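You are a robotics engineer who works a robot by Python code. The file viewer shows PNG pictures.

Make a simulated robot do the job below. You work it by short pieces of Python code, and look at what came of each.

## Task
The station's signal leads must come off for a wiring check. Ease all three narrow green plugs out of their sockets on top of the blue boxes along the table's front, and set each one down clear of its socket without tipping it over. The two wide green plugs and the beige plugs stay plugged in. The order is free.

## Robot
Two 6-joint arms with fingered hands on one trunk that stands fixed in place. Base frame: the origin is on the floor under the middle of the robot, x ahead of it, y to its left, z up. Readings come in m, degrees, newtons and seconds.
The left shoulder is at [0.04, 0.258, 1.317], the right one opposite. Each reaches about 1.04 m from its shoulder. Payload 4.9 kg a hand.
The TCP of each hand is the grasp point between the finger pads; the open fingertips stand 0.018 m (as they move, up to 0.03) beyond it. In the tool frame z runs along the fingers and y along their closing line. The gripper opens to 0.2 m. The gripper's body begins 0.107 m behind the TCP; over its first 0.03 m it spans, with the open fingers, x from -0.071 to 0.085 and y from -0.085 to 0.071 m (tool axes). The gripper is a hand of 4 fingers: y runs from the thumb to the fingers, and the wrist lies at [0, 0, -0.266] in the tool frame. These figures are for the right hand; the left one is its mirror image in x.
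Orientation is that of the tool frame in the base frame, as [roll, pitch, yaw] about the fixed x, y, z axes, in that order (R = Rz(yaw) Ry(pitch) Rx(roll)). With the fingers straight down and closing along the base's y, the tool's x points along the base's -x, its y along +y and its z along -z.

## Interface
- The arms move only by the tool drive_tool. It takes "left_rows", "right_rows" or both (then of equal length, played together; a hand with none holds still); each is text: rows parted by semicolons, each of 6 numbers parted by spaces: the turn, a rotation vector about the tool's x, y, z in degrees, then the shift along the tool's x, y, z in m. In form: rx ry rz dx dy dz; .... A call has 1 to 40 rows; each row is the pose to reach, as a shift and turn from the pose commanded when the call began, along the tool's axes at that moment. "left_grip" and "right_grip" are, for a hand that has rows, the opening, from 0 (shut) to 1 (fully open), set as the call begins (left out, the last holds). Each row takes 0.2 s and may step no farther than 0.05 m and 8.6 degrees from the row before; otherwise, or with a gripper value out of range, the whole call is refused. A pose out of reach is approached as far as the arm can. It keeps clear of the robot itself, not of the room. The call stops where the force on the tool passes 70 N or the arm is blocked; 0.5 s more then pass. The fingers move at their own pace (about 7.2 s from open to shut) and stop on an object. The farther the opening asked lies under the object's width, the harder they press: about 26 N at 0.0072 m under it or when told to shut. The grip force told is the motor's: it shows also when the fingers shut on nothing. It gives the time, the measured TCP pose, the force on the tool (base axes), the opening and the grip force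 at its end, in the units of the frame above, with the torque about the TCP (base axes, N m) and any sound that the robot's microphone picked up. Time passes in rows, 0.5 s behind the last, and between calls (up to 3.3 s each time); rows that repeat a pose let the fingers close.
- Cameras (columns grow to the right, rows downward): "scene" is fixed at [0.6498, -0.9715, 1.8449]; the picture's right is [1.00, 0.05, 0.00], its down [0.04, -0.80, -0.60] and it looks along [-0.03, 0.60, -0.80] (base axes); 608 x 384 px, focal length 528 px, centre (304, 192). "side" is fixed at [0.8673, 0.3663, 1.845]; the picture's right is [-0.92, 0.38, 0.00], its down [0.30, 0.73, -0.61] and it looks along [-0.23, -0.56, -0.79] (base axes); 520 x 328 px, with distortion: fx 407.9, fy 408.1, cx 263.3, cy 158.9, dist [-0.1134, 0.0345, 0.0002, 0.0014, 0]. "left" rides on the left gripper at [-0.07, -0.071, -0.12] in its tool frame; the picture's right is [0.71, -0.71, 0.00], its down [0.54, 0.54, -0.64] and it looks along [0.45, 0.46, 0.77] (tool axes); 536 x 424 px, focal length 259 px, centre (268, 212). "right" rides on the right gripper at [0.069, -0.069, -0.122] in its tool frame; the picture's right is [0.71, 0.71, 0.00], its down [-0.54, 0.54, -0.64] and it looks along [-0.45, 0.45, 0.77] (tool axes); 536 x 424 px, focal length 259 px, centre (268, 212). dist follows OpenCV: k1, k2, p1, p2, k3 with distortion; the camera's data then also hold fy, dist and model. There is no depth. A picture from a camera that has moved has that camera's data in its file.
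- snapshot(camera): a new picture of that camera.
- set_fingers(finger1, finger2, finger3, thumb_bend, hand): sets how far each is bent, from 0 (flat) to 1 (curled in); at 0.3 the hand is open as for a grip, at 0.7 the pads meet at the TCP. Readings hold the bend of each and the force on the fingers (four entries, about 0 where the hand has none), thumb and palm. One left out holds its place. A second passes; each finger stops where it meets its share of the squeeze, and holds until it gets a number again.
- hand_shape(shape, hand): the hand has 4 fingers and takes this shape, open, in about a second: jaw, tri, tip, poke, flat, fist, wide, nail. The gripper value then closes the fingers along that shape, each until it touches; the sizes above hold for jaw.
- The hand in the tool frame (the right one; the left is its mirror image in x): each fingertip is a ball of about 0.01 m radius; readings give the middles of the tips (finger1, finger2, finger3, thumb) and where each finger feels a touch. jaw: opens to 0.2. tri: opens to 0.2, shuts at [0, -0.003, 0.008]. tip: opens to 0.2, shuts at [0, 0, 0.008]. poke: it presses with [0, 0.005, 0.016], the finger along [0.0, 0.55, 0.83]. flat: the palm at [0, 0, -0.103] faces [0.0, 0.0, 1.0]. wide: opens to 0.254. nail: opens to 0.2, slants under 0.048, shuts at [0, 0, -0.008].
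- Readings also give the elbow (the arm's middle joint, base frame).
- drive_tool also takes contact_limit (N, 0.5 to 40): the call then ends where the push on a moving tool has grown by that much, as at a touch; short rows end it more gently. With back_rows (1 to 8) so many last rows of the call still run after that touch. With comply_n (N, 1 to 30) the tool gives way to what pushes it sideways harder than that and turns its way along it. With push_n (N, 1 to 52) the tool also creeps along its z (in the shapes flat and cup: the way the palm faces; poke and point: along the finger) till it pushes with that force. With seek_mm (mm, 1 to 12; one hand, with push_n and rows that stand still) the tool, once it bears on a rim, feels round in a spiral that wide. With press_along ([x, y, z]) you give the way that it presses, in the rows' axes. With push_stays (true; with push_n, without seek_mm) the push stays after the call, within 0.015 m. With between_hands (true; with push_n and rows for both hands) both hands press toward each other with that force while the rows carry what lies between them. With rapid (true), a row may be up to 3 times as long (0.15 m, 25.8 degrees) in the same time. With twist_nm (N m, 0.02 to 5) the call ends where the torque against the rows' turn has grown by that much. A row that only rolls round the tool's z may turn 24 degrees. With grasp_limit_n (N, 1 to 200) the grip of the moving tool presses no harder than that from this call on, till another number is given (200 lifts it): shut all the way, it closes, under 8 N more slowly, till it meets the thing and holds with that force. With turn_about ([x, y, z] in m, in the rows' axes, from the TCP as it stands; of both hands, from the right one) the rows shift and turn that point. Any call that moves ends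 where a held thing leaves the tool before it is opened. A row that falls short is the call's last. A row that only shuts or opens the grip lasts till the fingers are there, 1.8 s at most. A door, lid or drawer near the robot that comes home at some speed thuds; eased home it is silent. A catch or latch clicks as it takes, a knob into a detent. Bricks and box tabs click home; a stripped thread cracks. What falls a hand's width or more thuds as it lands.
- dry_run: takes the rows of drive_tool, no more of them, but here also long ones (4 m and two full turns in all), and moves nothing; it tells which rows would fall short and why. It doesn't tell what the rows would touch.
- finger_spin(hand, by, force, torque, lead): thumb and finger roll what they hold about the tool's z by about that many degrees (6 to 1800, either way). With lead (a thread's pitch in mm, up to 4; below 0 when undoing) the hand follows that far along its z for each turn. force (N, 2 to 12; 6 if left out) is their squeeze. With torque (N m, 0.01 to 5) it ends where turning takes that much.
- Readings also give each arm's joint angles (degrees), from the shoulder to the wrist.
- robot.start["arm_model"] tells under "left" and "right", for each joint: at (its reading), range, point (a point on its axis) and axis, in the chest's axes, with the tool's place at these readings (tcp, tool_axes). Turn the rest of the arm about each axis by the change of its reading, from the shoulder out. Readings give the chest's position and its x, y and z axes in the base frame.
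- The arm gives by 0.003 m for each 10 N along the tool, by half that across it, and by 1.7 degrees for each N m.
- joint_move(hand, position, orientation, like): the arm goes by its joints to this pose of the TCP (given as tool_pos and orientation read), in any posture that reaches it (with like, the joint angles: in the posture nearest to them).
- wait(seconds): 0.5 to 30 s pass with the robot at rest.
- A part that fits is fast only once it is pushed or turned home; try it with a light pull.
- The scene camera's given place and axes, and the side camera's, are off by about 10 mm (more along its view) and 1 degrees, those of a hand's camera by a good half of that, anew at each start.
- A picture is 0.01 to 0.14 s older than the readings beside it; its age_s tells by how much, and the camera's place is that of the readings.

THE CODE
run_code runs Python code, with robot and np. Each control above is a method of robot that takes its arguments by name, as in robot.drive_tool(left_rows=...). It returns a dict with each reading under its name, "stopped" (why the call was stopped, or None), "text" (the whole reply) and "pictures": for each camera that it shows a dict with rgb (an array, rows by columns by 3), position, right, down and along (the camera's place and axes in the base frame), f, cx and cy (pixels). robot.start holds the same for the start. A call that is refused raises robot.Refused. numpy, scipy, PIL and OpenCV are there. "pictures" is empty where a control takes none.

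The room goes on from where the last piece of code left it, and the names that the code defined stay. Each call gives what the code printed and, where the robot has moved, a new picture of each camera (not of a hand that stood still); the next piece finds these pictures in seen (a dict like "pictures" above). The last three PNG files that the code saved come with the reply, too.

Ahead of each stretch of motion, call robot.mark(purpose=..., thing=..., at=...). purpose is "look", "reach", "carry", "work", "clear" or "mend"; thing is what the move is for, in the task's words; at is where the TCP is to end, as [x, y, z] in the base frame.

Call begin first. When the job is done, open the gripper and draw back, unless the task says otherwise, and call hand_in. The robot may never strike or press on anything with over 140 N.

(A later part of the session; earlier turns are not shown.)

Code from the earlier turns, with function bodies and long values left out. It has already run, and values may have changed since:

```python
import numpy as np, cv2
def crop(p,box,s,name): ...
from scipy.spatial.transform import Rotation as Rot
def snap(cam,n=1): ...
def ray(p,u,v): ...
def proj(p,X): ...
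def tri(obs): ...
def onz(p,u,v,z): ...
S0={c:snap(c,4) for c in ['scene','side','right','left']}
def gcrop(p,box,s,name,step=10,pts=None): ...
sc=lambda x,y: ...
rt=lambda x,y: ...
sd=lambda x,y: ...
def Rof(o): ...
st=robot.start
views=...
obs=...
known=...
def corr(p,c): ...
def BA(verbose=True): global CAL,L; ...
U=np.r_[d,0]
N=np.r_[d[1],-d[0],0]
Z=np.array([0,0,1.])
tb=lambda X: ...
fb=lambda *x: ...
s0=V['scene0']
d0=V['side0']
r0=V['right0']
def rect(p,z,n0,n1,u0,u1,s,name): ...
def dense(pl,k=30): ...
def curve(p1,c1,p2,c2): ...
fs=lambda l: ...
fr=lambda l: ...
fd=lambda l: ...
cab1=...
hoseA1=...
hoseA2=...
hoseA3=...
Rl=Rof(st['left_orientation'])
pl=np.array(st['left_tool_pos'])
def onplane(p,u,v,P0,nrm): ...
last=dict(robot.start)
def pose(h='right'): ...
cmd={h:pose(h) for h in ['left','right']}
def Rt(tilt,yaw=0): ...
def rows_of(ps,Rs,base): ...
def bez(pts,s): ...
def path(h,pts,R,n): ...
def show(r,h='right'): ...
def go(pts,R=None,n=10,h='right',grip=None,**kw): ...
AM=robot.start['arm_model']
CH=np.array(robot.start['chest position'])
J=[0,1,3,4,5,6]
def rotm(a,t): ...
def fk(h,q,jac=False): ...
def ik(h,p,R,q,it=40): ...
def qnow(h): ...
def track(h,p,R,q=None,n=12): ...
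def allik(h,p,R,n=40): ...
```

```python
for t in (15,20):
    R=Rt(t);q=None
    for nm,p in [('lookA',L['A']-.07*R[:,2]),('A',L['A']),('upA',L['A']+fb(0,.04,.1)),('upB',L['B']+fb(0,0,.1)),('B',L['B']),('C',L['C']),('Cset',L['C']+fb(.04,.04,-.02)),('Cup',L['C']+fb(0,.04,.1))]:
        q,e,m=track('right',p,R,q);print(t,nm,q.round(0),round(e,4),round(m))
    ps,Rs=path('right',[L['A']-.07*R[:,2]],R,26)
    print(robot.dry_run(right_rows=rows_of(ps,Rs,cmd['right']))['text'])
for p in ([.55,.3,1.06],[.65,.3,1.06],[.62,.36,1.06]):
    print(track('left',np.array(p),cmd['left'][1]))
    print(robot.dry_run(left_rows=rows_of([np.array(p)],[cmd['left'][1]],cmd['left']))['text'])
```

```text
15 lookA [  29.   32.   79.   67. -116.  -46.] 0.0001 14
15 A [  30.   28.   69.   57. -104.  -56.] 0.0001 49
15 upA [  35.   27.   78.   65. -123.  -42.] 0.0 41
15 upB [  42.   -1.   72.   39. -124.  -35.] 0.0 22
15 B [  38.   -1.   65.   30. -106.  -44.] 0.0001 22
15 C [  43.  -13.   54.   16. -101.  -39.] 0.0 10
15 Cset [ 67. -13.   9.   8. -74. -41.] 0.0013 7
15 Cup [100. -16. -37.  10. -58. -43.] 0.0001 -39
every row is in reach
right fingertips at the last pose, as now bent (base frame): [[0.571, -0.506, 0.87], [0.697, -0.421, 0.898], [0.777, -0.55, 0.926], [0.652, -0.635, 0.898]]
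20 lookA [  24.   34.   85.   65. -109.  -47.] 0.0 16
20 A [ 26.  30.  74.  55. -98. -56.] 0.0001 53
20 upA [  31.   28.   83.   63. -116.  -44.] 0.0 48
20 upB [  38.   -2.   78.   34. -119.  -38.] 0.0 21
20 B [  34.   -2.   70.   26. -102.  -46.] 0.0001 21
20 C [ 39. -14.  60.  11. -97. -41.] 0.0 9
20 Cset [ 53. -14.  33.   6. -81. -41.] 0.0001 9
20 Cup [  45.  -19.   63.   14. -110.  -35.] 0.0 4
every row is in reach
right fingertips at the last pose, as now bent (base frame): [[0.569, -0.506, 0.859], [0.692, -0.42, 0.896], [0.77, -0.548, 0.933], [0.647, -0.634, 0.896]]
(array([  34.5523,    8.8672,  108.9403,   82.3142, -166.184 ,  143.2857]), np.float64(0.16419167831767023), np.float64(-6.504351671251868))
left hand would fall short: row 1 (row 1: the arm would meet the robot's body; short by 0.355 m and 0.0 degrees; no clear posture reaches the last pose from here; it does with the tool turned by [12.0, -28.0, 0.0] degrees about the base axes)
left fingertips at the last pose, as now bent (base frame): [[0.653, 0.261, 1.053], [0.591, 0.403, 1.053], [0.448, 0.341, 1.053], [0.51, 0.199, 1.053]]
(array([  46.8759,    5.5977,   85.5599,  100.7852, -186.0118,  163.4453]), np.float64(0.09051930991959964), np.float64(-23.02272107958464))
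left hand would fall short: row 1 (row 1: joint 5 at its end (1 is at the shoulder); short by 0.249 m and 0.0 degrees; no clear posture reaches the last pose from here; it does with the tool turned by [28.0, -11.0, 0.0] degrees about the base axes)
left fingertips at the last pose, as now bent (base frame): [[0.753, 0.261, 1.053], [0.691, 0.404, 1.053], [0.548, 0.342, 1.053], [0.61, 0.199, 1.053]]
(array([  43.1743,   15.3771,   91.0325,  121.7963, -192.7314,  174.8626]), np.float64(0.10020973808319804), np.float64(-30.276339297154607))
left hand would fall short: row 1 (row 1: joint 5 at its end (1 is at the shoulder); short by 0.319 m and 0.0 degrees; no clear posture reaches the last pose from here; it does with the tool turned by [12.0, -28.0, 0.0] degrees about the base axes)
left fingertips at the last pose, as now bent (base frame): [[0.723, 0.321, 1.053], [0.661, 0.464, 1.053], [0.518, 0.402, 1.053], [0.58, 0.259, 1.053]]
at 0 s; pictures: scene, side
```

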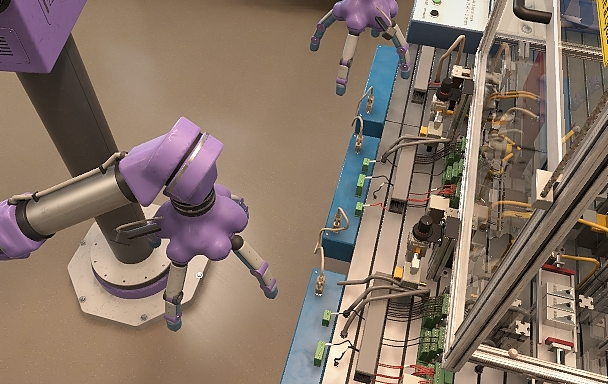

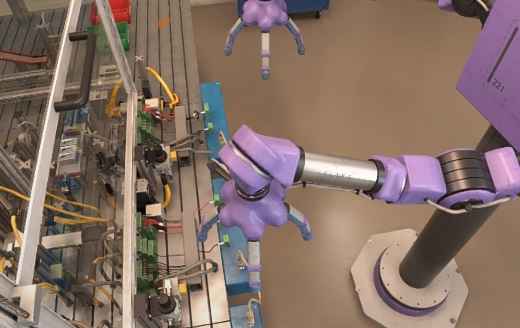

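```python
RA=Rt(18); pA=L['A']-.06*RA[:,2]
robot.mark(purpose='reach',thing='narrow green plug on the right blue box',at=[float(x) for x in pA])
r=robot.hand_shape(shape='tip',hand='right'); last.update(r); show(r)
r=go([pA+[0,0,.06]-.05*N,pA],RA,27,grip=.18)
print(r['text'])
print('cmd',tb(cmd['right'][0]))
S1={c:snap(c,3) for c in ['scene','side','right']}
def tipsw(h='right'):
    p,R=pose(h);return p+np.array(last[h+'_fingertips'])@R.T
r1=corr(S1['right'],CAL['right'])
gcrop(S1['right'],(0,0,536,424),2,'a.png',step=50,pts=proj(r1,np.vstack([tipsw(),L['A'],L['W1'],L['s3b'],L['s2a'],L['B'],L['C']])))
```

```text
t 0.9 stopped None tb [ 0.5902 -0.4408  1.0672] ori [180.0, 0.2, 158.5] F(tb) [-0.5191 -0.9276 -0.1   ] Tq [0.02, -0.03, 0.03] w 0.2 gf 0.0
  bend [0.0, 0.3, 0.0, 0.3] ff [0.0, 0.1, 0.0, 0.0, 0.1, 0.0] tips [[0.1457, -0.0002, -0.0117], [-0.0003, 0.1083, 0.0082], [-0.1451, -0.0006, -0.0123], [-0.0003, -0.1099, 0.0082]]
t 6.7 stopped None tb [ 0.7668 -0.377   0.8952] ori [-179.9, 18.0, 168.1] F(tb) [ 0.1485  0.747  -0.4   ] Tq [0.0, -0.01, 0.0] w 0.0362 gf 0.1
  bend [0.0, 0.63, 0.0, 0.63] ff [0.0, 0.0, 0.0, 0.0, 0.0, 0.1] tips [[0.1456, 0.0003, -0.0125], [0.0008, 0.0269, 0.0085], [-0.1457, -0.0001, -0.0138], [0.0001, -0.0284, 0.008]]
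  extra {"right joints allow a turn about the tool's z of": [220.0, -120.0]}
clock: 6.7
left_tool_pos: [0.7372, -0.004, 1.0567]
left_orientation: [-179.9, 0.1, 158.5]
left_ft_force: [0.0, 0.1, -0.2]
left_ft_torque: [0.03, -0.02, 0.01]
left_grip_width: 0.1996
left_gripper_force: 0.0
left_shape: jaw
left_bend: [0.3, 0.3, 0.3, 0.3]
left_finger forces: [0.1, 0.0, 0.0, 0.0, 0.1, 0.0]
left_fingertips: [[-0.1097, 0.0001, 0.0079], [-0.0006, 0.1102, 0.008], [0.11, 0.0001, 0.0083], [0.0003, -0.1099, 0.0078]]
left_joint angles: [67.6, -22.1, 0.0, 41.4, 47.1, -142.6, 141.9]
left_elbow: [0.3719, 0.1173, 1.2154]
right_tool_pos: [0.6721, -0.5276, 0.8952]
right_orientation: [-179.9, 18.0, 168.1]
right_ft_force: [0.3, 0.7, -0.4]
right_ft_torque: [0.0, -0.01, 0.0]
right_grip_width: 0.0362
right_gripper_force: 0.1
right_shape: tip
right_bend: [0.0, 0.63, 0.0, 0.63]
right_finger forces: [0.0, 0.0, 0.0, 0.0, 0.0, 0.1]
right_fingertips: [[0.1456, 0.0003, -0.0125], [0.0008, 0.0269, 0.0085], [-0.1457, -0.0001, -0.0138], [0.0001, -0.0284, 0.008]]
right_joint angles: [26.1, 32.7, 0.0, 81.0, 64.3, -110.3, -47.8]
right_elbow: [0.208, -0.4592, 1.0494]
right joints allow a turn about the tool's z of: [220.0, -120.0]
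chest position: [0.0, -0.0003, 1.3167]
chest axes: [[1.0, -0.0001, 0.0001], [0.0001, 1.0, 0.0001], [-0.0001, -0.0001, 1.0]]
cmd [ 0.7658 -0.3769  0.8964]
at 7 s; pictures: scene, right, side, a.png
```

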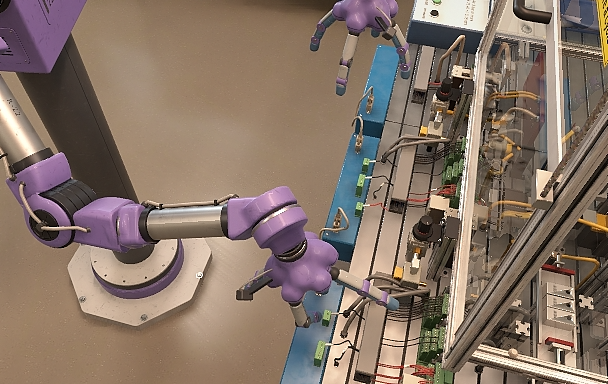

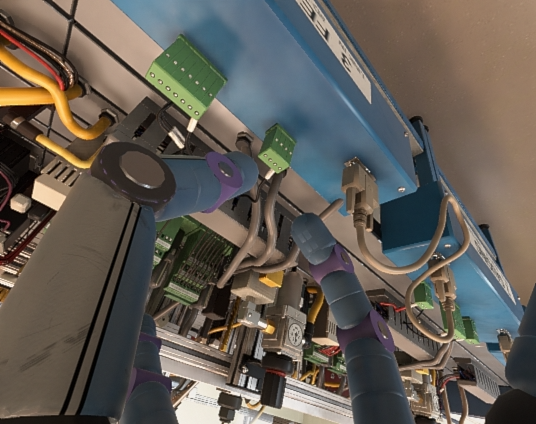

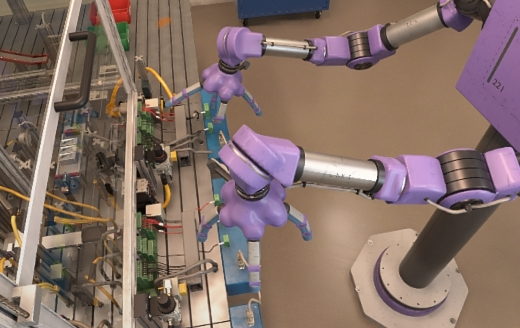

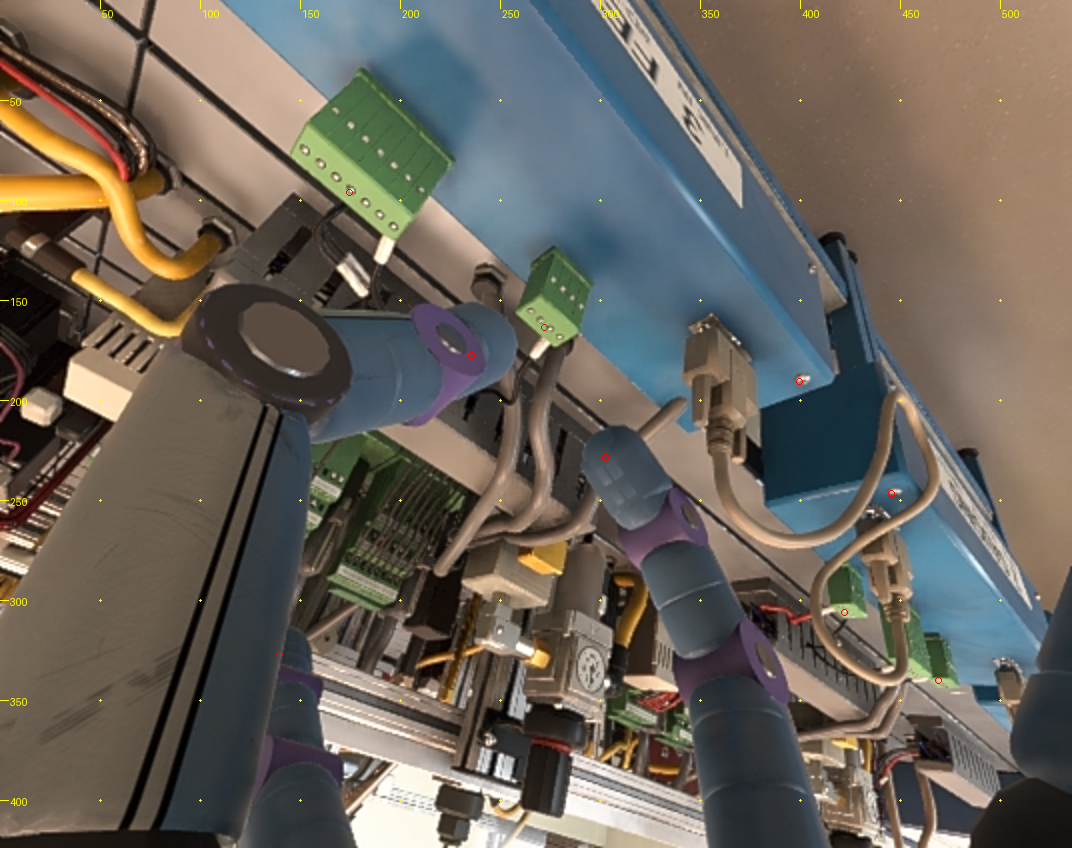

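```python
gcrop(S1['right'],(200,110,340,280),7,'a.png',pts=proj(r1,tipsw()))
gcrop(S1['right'],(385,175,510,355),7,'b.png')
gcrop(S1['right'],(135,25,310,190),7,'c.png')
```

```text
at 7 s; pictures: a.png, b.png, c.png
```

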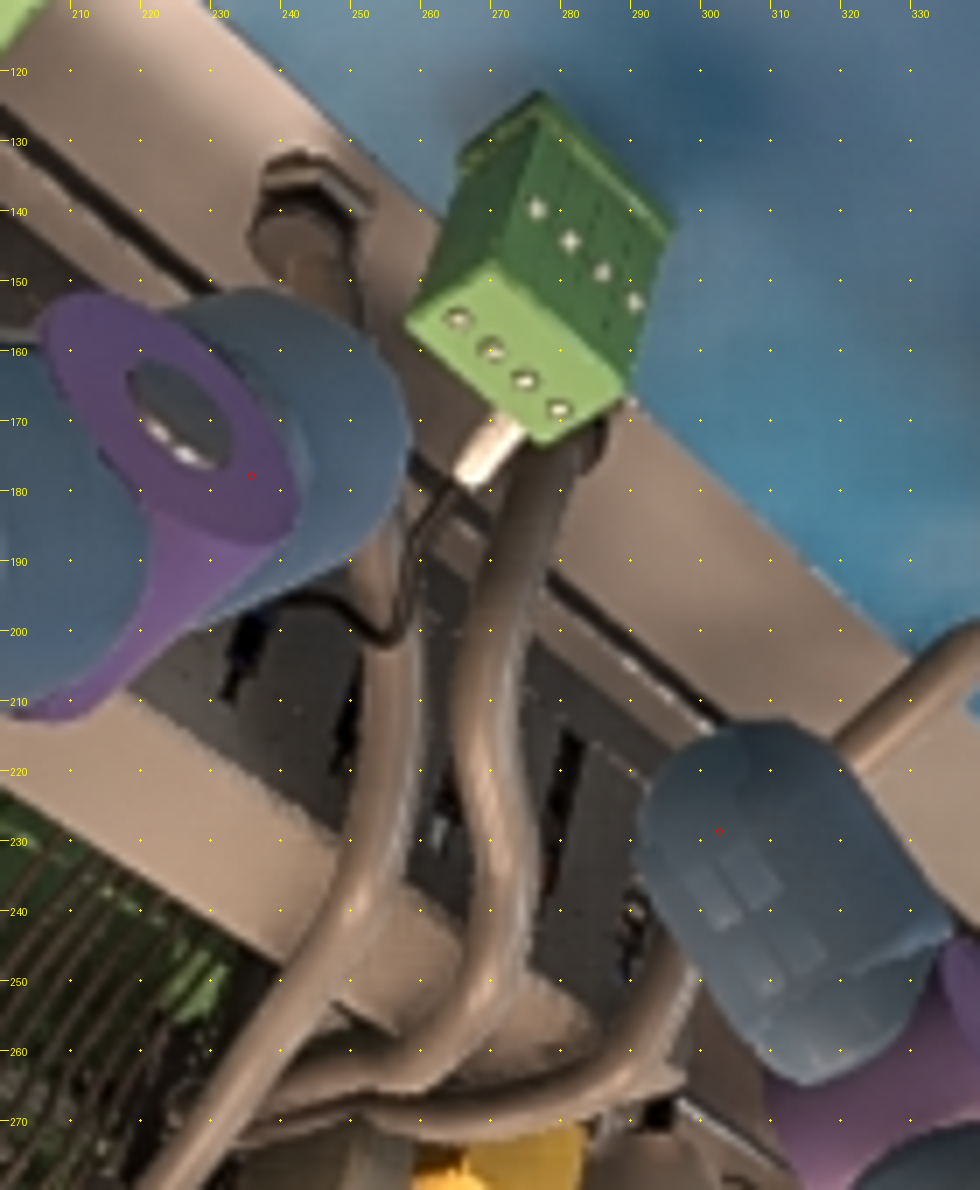

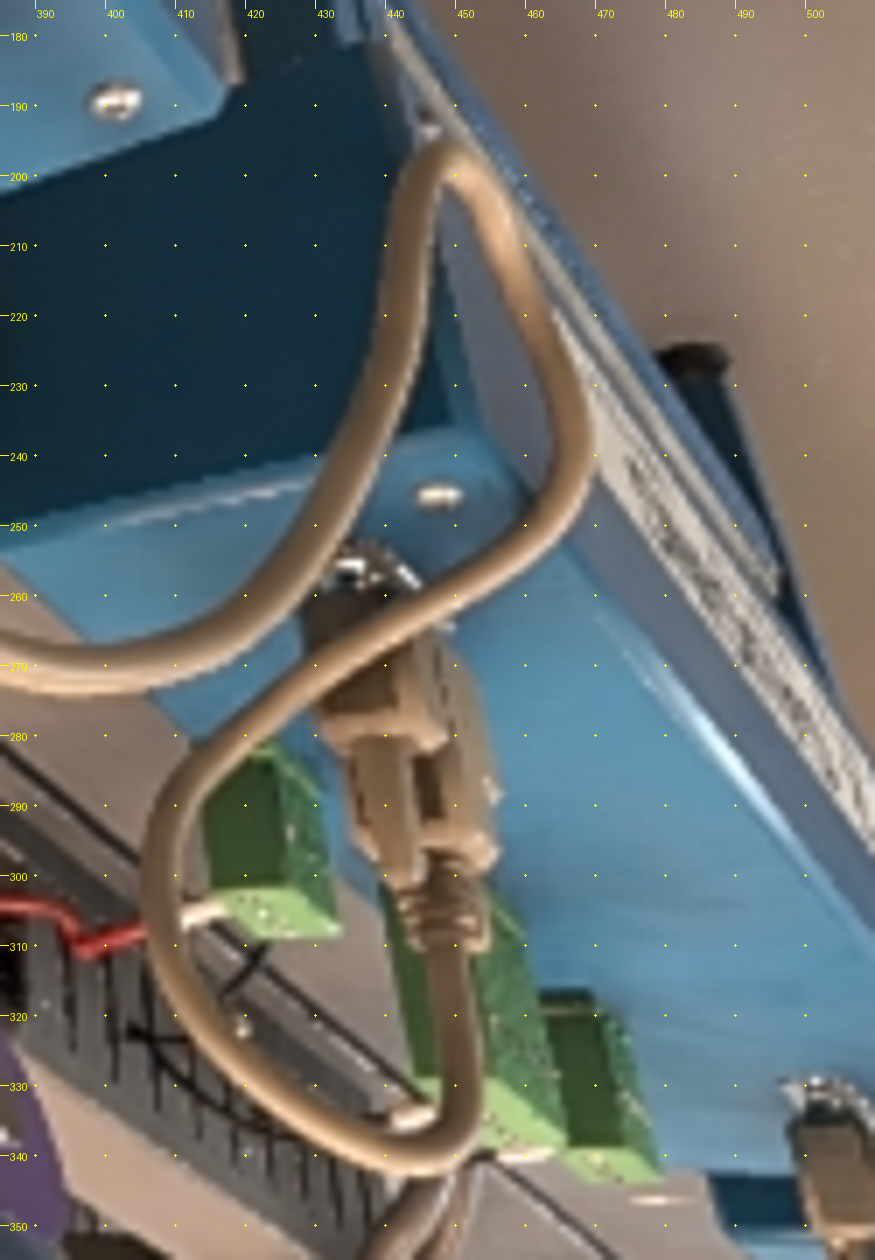

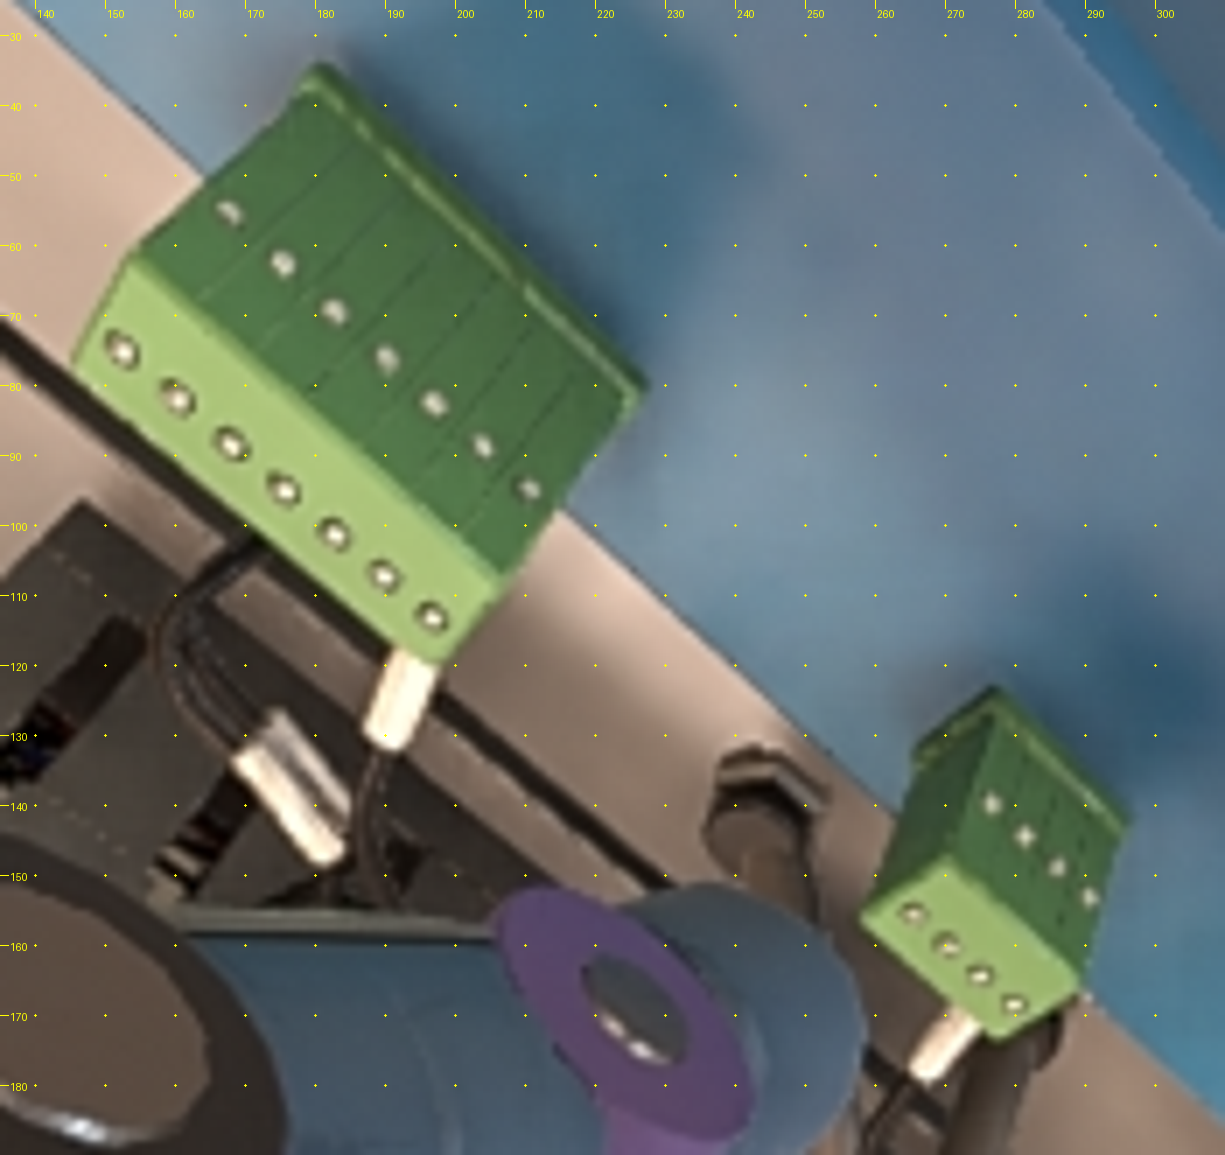

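```python
views['right1']=('right',S1['right'])
for k,uv in {'A':(273.9,160.4),'W1':(176.5,92.3),'s3b':(401.5,189.3),'s2a':(447.6,245.7),'B':(424.5,305.4),'C':(471.8,341.2)}.items(): obs[k]['right1']=uv
tw=tipsw()
known+=[('right1',tw[1],(307,229),1.5),('right1',tw[3],(236,174),2)]
BA()
V={v:corr(p,CAL[c]) for v,(c,p) in views.items()}; s0=V['scene0'];d0=V['side0'];r0=V['right0'];r1=V['right1']
for k in L: print(k,tb(L[k]))
zt=L['A'][2]; zb=L['s3b'][2]-.0007
print('A top',[tb(onz(r1,*uv,zt)) for uv in [(270.3,146.7),(289.8,164.5),(277.5,173.8),(257.8,156)]])
print('A rim',[tb(onz(r1,*uv,zb)) for uv in [(277,122.5),(296.7,141.5),(265.3,131.5)]])
print('leadA',curve(s0,[(339,313.5),(344,313.3),(351,310),(354,310.5),(358,315),(364.5,319.5)],r1,[(265.5,178),(259,186),(257,200),(254,201),(246,195.5),(238,195.5)]))
p,R=pose()
for nm,uv in [('thumb dip',(225.5,169.5)),('thumb pip',(142,169)),('f2 dip',(345,259)),('f2 pip',(382.5,329))]:
    print(nm,R.T@(onplane(r1,*uv,p+R@[.012,0,0],R[:,0])-p))
gcrop(S1['scene'],(270,250,410,380),8,'a.png',pts=proj(corr(S1['scene'],CAL['scene']),tw))
gcrop(S1['side'],(155,70,275,150),8,'b.png',pts=proj(corr(S1['side'],CAL['side']),tw))
```

```text
known scene0 (271, 292.3) [-1.3265 -0.3409]
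known right1 (307, 229) [-1.7259 -1.4584]
scene [-0.5981  0.8373 -0.5289] [-0.001   0.0005  0.0133] sd [0.2165 0.2527 0.1969] [0.0049 0.0043 0.0035]
side [-0.2934 -0.0162 -0.0353] [-0.0019  0.0038  0.0113] sd [0.2616 0.227  0.2062] [0.0044 0.0052 0.0046]
right [0.2773 0.397  0.0949] [-0.0061 -0.0034  0.0138] sd [0.1319 0.1043 0.1664] [0.0009 0.0009 0.0015]
left [-0.1173 -0.0534  0.3687] [ 0.0028  0.0063 -0.0077] sd [0.3498 0.3304 0.3091] [0.0022 0.0024 0.0024]
s3a [ 0.5962 -0.7451  0.808 ] [0.0018 0.0016 0.0017]
s3b [ 0.6652 -0.4201  0.8081] [0.0013 0.0012 0.0016]
s2a [ 0.6859 -0.3212  0.808 ] [0.0013 0.0015 0.0016]
s2b [ 0.7508 -0.0128  0.8077] [0.0014 0.0016 0.0016]
s1a [0.7677 0.0637 0.8079] [0.0014 0.0017 0.0016]
s1b [0.8296 0.3617 0.8079] [0.0021 0.0036 0.0017]
A [ 0.6891 -0.5311  0.8381] [0.0013 0.0009 0.0014]
W1 [ 0.6771 -0.606   0.8474] [0.0014 0.001  0.0016]
B [ 0.7567 -0.2598  0.8379] [0.0012 0.0013 0.0013]
C [ 0.7748 -0.1264  0.8393] [0.0012 0.0016 0.0014]
seam [0.883  0.0577 0.7886] [0.0016 0.0018 0.0023]
seam0 [0.8368 0.0675 0.7887] [0.0015 0.0018 0.0023]
s3a [ 0.7376 -0.6055  0.808 ]
s3b [ 0.7378 -0.2732  0.8081]
s2a [ 0.7376 -0.1722  0.808 ]
s2b [0.7372 0.143  0.8077]
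s1a [0.7379 0.2213 0.8079]
s1b [0.7367 0.5257 0.8079]
A [ 0.7842 -0.3769  0.8381]
W1 [ 0.788  -0.4527  0.8474]
B [ 0.7941 -0.0975  0.8379]
C [0.7842 0.0368 0.8393]
seam [0.8519 0.2393 0.7886]
seam0 [0.8046 0.2393 0.7887]
A top [array([ 0.7774, -0.3873,  0.8381]), array([ 0.7771, -0.3673,  0.8381]), array([ 0.7913, -0.3659,  0.8381]), array([ 0.791 , -0.3871,  0.8381])]
A rim [array([ 0.779 , -0.3875,  0.8074]), array([ 0.7784, -0.3651,  0.8074]), array([ 0.7923, -0.3876,  0.8074])]
leadA [[ 0.8069 -0.3663  0.8355  0.0001]
 [ 0.8101 -0.3655  0.8362  0.0001]
 [ 0.8133 -0.3648  0.8369  0.0002]
 [ 0.8165 -0.3636  0.8368  0.0002]
 [ 0.8206 -0.3604  0.8377  0.0002]
 [ 0.8246 -0.3573  0.8386  0.0002]
 [ 0.8287 -0.354   0.8386  0.0002]
 [ 0.8307 -0.3531  0.837   0.0002]
 [ 0.8328 -0.3527  0.8362  0.0003]
 [ 0.8348 -0.3522  0.8355  0.0004]
 [ 0.838  -0.3532  0.8334  0.0002]
 [ 0.8413 -0.3546  0.8307  0.    ]
 [ 0.8446 -0.356   0.828   0.0001]
 [ 0.8495 -0.3565  0.8248  0.0001]
 [ 0.8544 -0.3576  0.8231  0.0002]
 [ 0.8593 -0.3587  0.8214  0.0004]]
thumb dip [ 0.012  -0.0423 -0.017 ]
thumb pip [ 0.012  -0.0674 -0.0469]
f2 dip [ 0.012   0.0453 -0.0127]
f2 pip [ 0.012   0.0646 -0.0471]
at 7 s; pictures: a.png, b.png
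```

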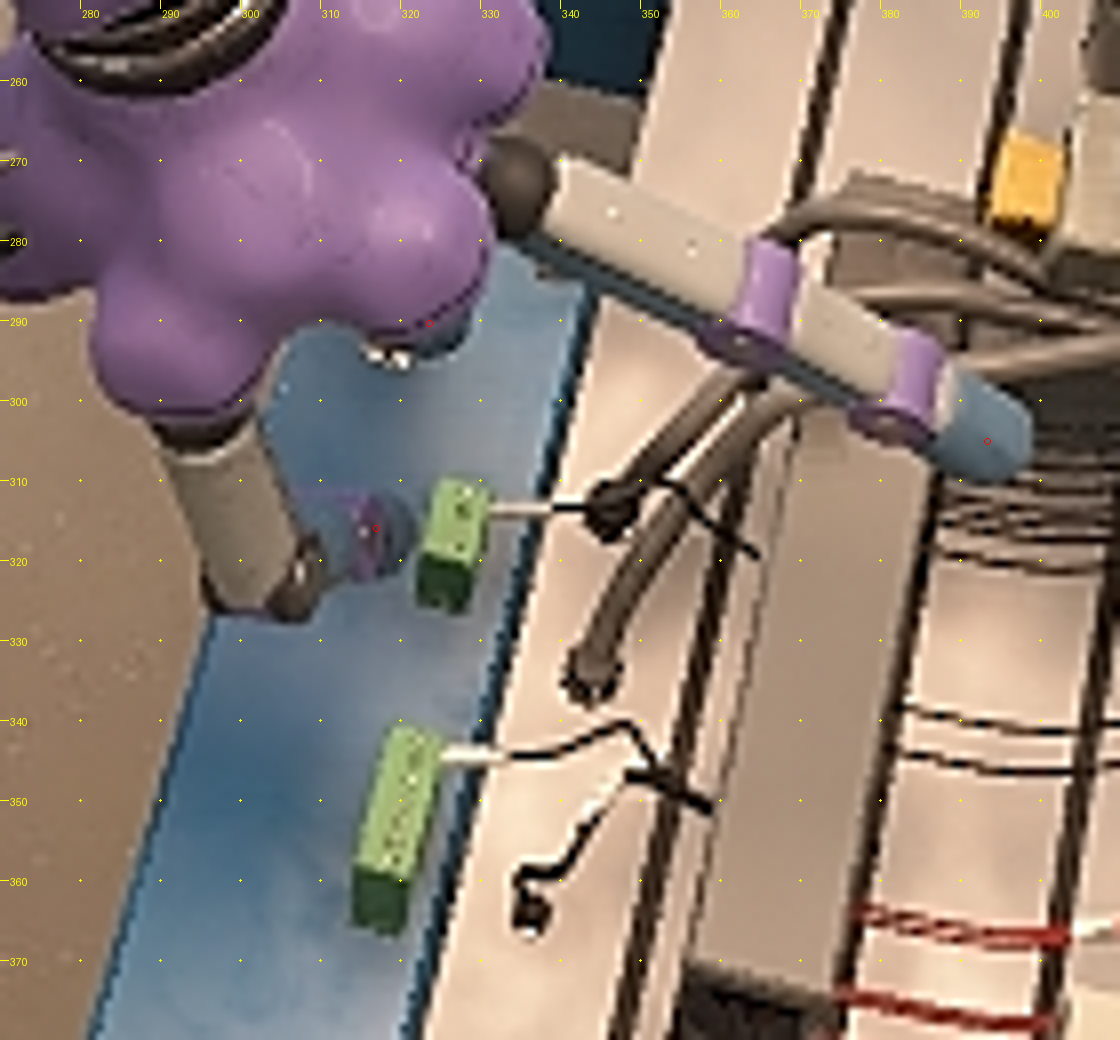

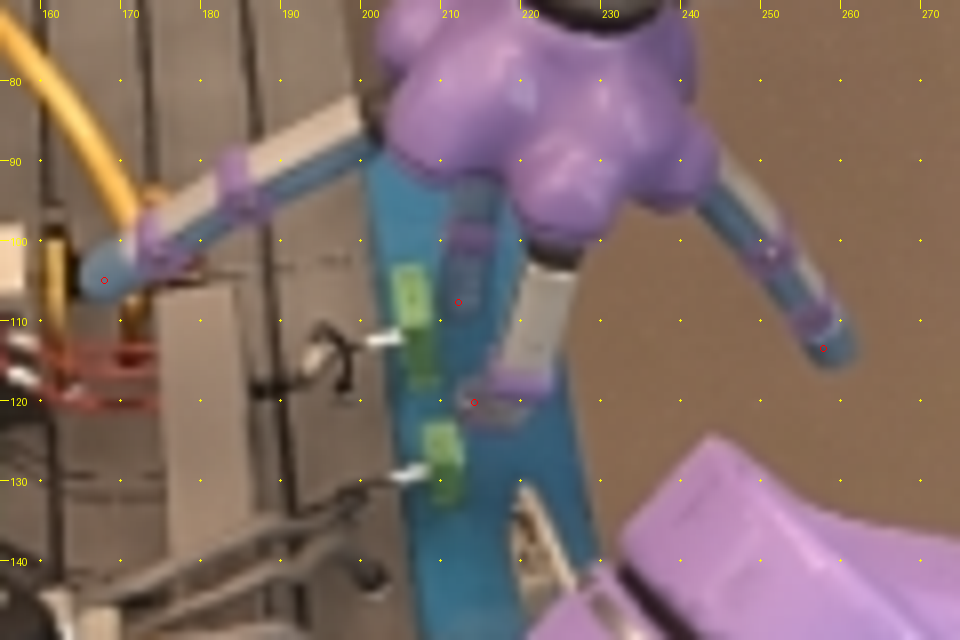

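```python
def tipmid():
    t=np.array(last['right_fingertips']);return (t[1]+t[3])/2
def aim(X,R):
    off=pose()[0]-cmd['right'][0]
    return X-R@np.array([0,-.0004,.0082])-off
gA=fb(.7842,-.3767,.8285); p=aim(gA,RA)
robot.mark(purpose='reach',thing='narrow green plug on the right blue box',at=[float(x) for x in p])
r=go([p],RA,12,grip=.155,contact_limit=5)
print(tb(tipsw()[1]),tb(tipsw()[3]))
S2={c:snap(c,3) for c in ['scene','side','right']}
r2=corr(S2['right'],CAL['right'])
def box(c,z0,z1,a=.007,b=.0105): return np.array([fb(c[0]+i*a,c[1]+j*b,z) for z in (z0,z1) for i in (-1,1) for j in (-1,1)])
gcrop(S2['right'],(130,70,370,290),5,'a.png',step=20,pts=proj(r2,np.vstack([tipsw(),box(tb(L['A']),.8074,.8381)])))
gcrop(S2['side'],(165,80,265,160),10,'b.png')
```

```text
t 10.0 stopped None tb [ 0.7817 -0.3748  0.8378] ori [179.6, 17.7, 167.9] F(tb) [ 1.3604 -0.6319  2.7   ] Tq [0.21, 0.06, 0.0] w 0.0313 gf 0.1
  bend [0.0, 0.63, 0.0, 0.63] ff [0.1, 0.1, 0.0, 0.1, 0.1, 0.1] tips [[0.1456, 0.0003, -0.0125], [-0.0004, 0.0264, 0.0089], [-0.1457, -0.0001, -0.0138], [-0.0005, -0.0252, 0.0072]]
  extra {"right joints allow a turn about the tool's z of": [220.0, -110.0]}
[ 0.7848 -0.3484  0.8296] [ 0.7843 -0.4     0.8309]
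at 10 s; pictures: scene, right, side, a.png, b.png
```

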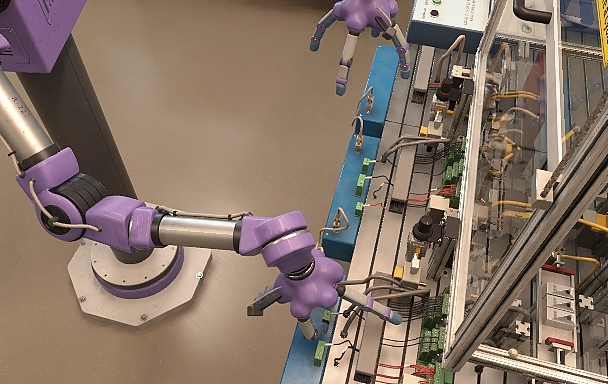

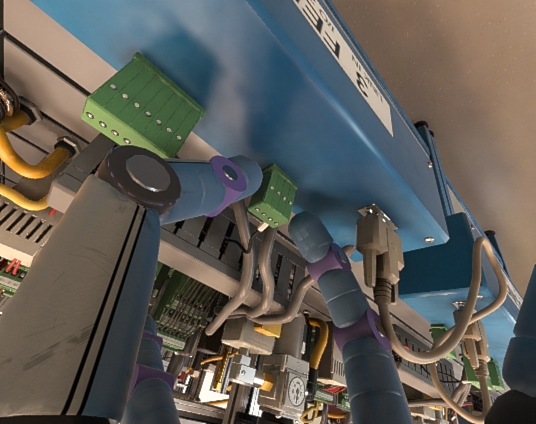

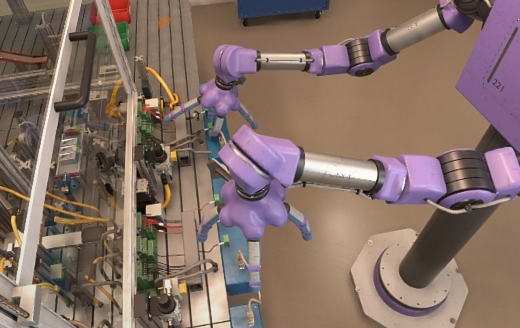

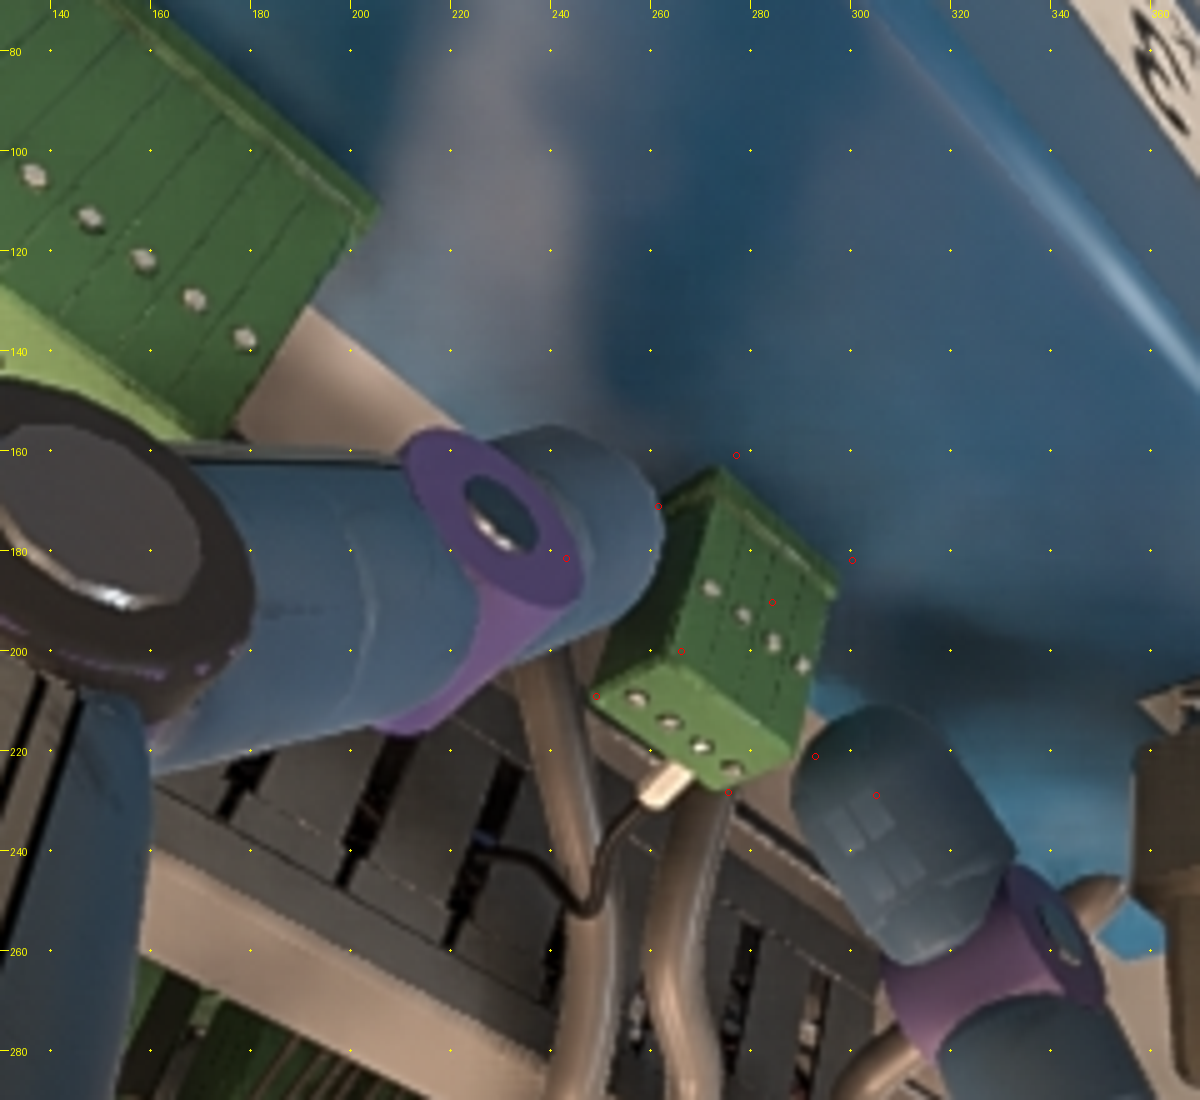

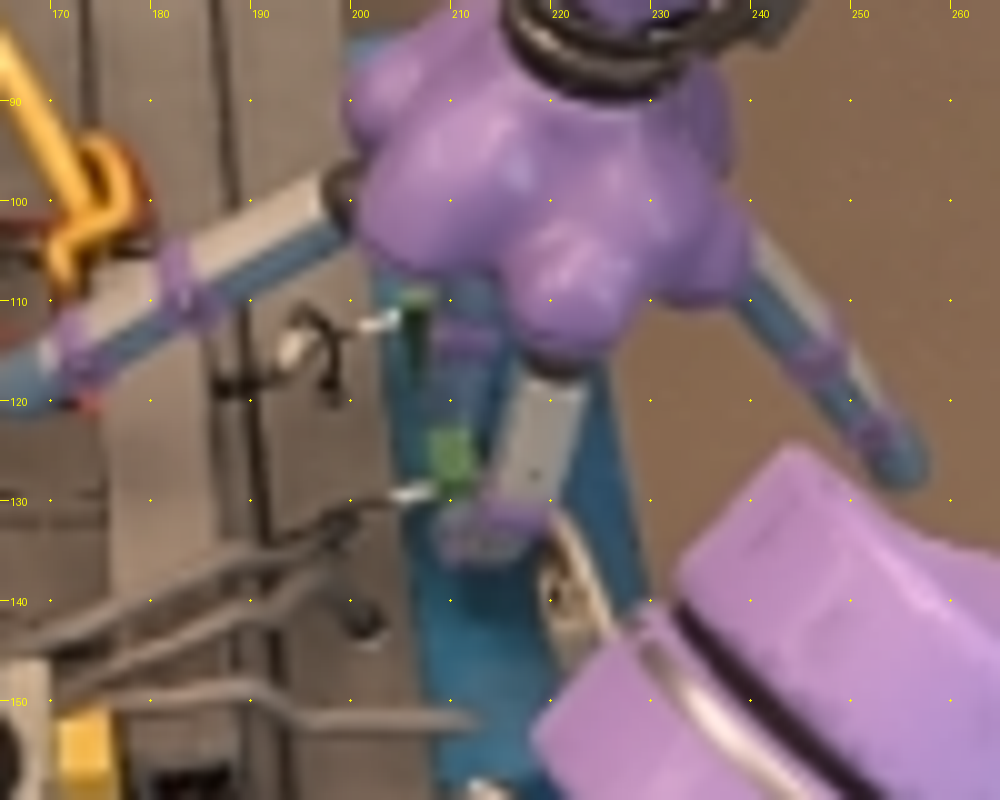

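```python
for i in range(3):
    q=robot.snapshot(camera='right'); print({k:q[k] for k in q if k.startswith('right_ft') or k=='right_tool_pos'})
gcrop(S2['right'],(320,180,500,380),6,'a.png')
gcrop(S1['right'],(330,145,420,280),8,'b.png')
gcrop(S2['scene'],(280,240,420,380),8,'c.png')
```

```text
{}
{}
{}
at 10 s; pictures: a.png, b.png, c.png
```

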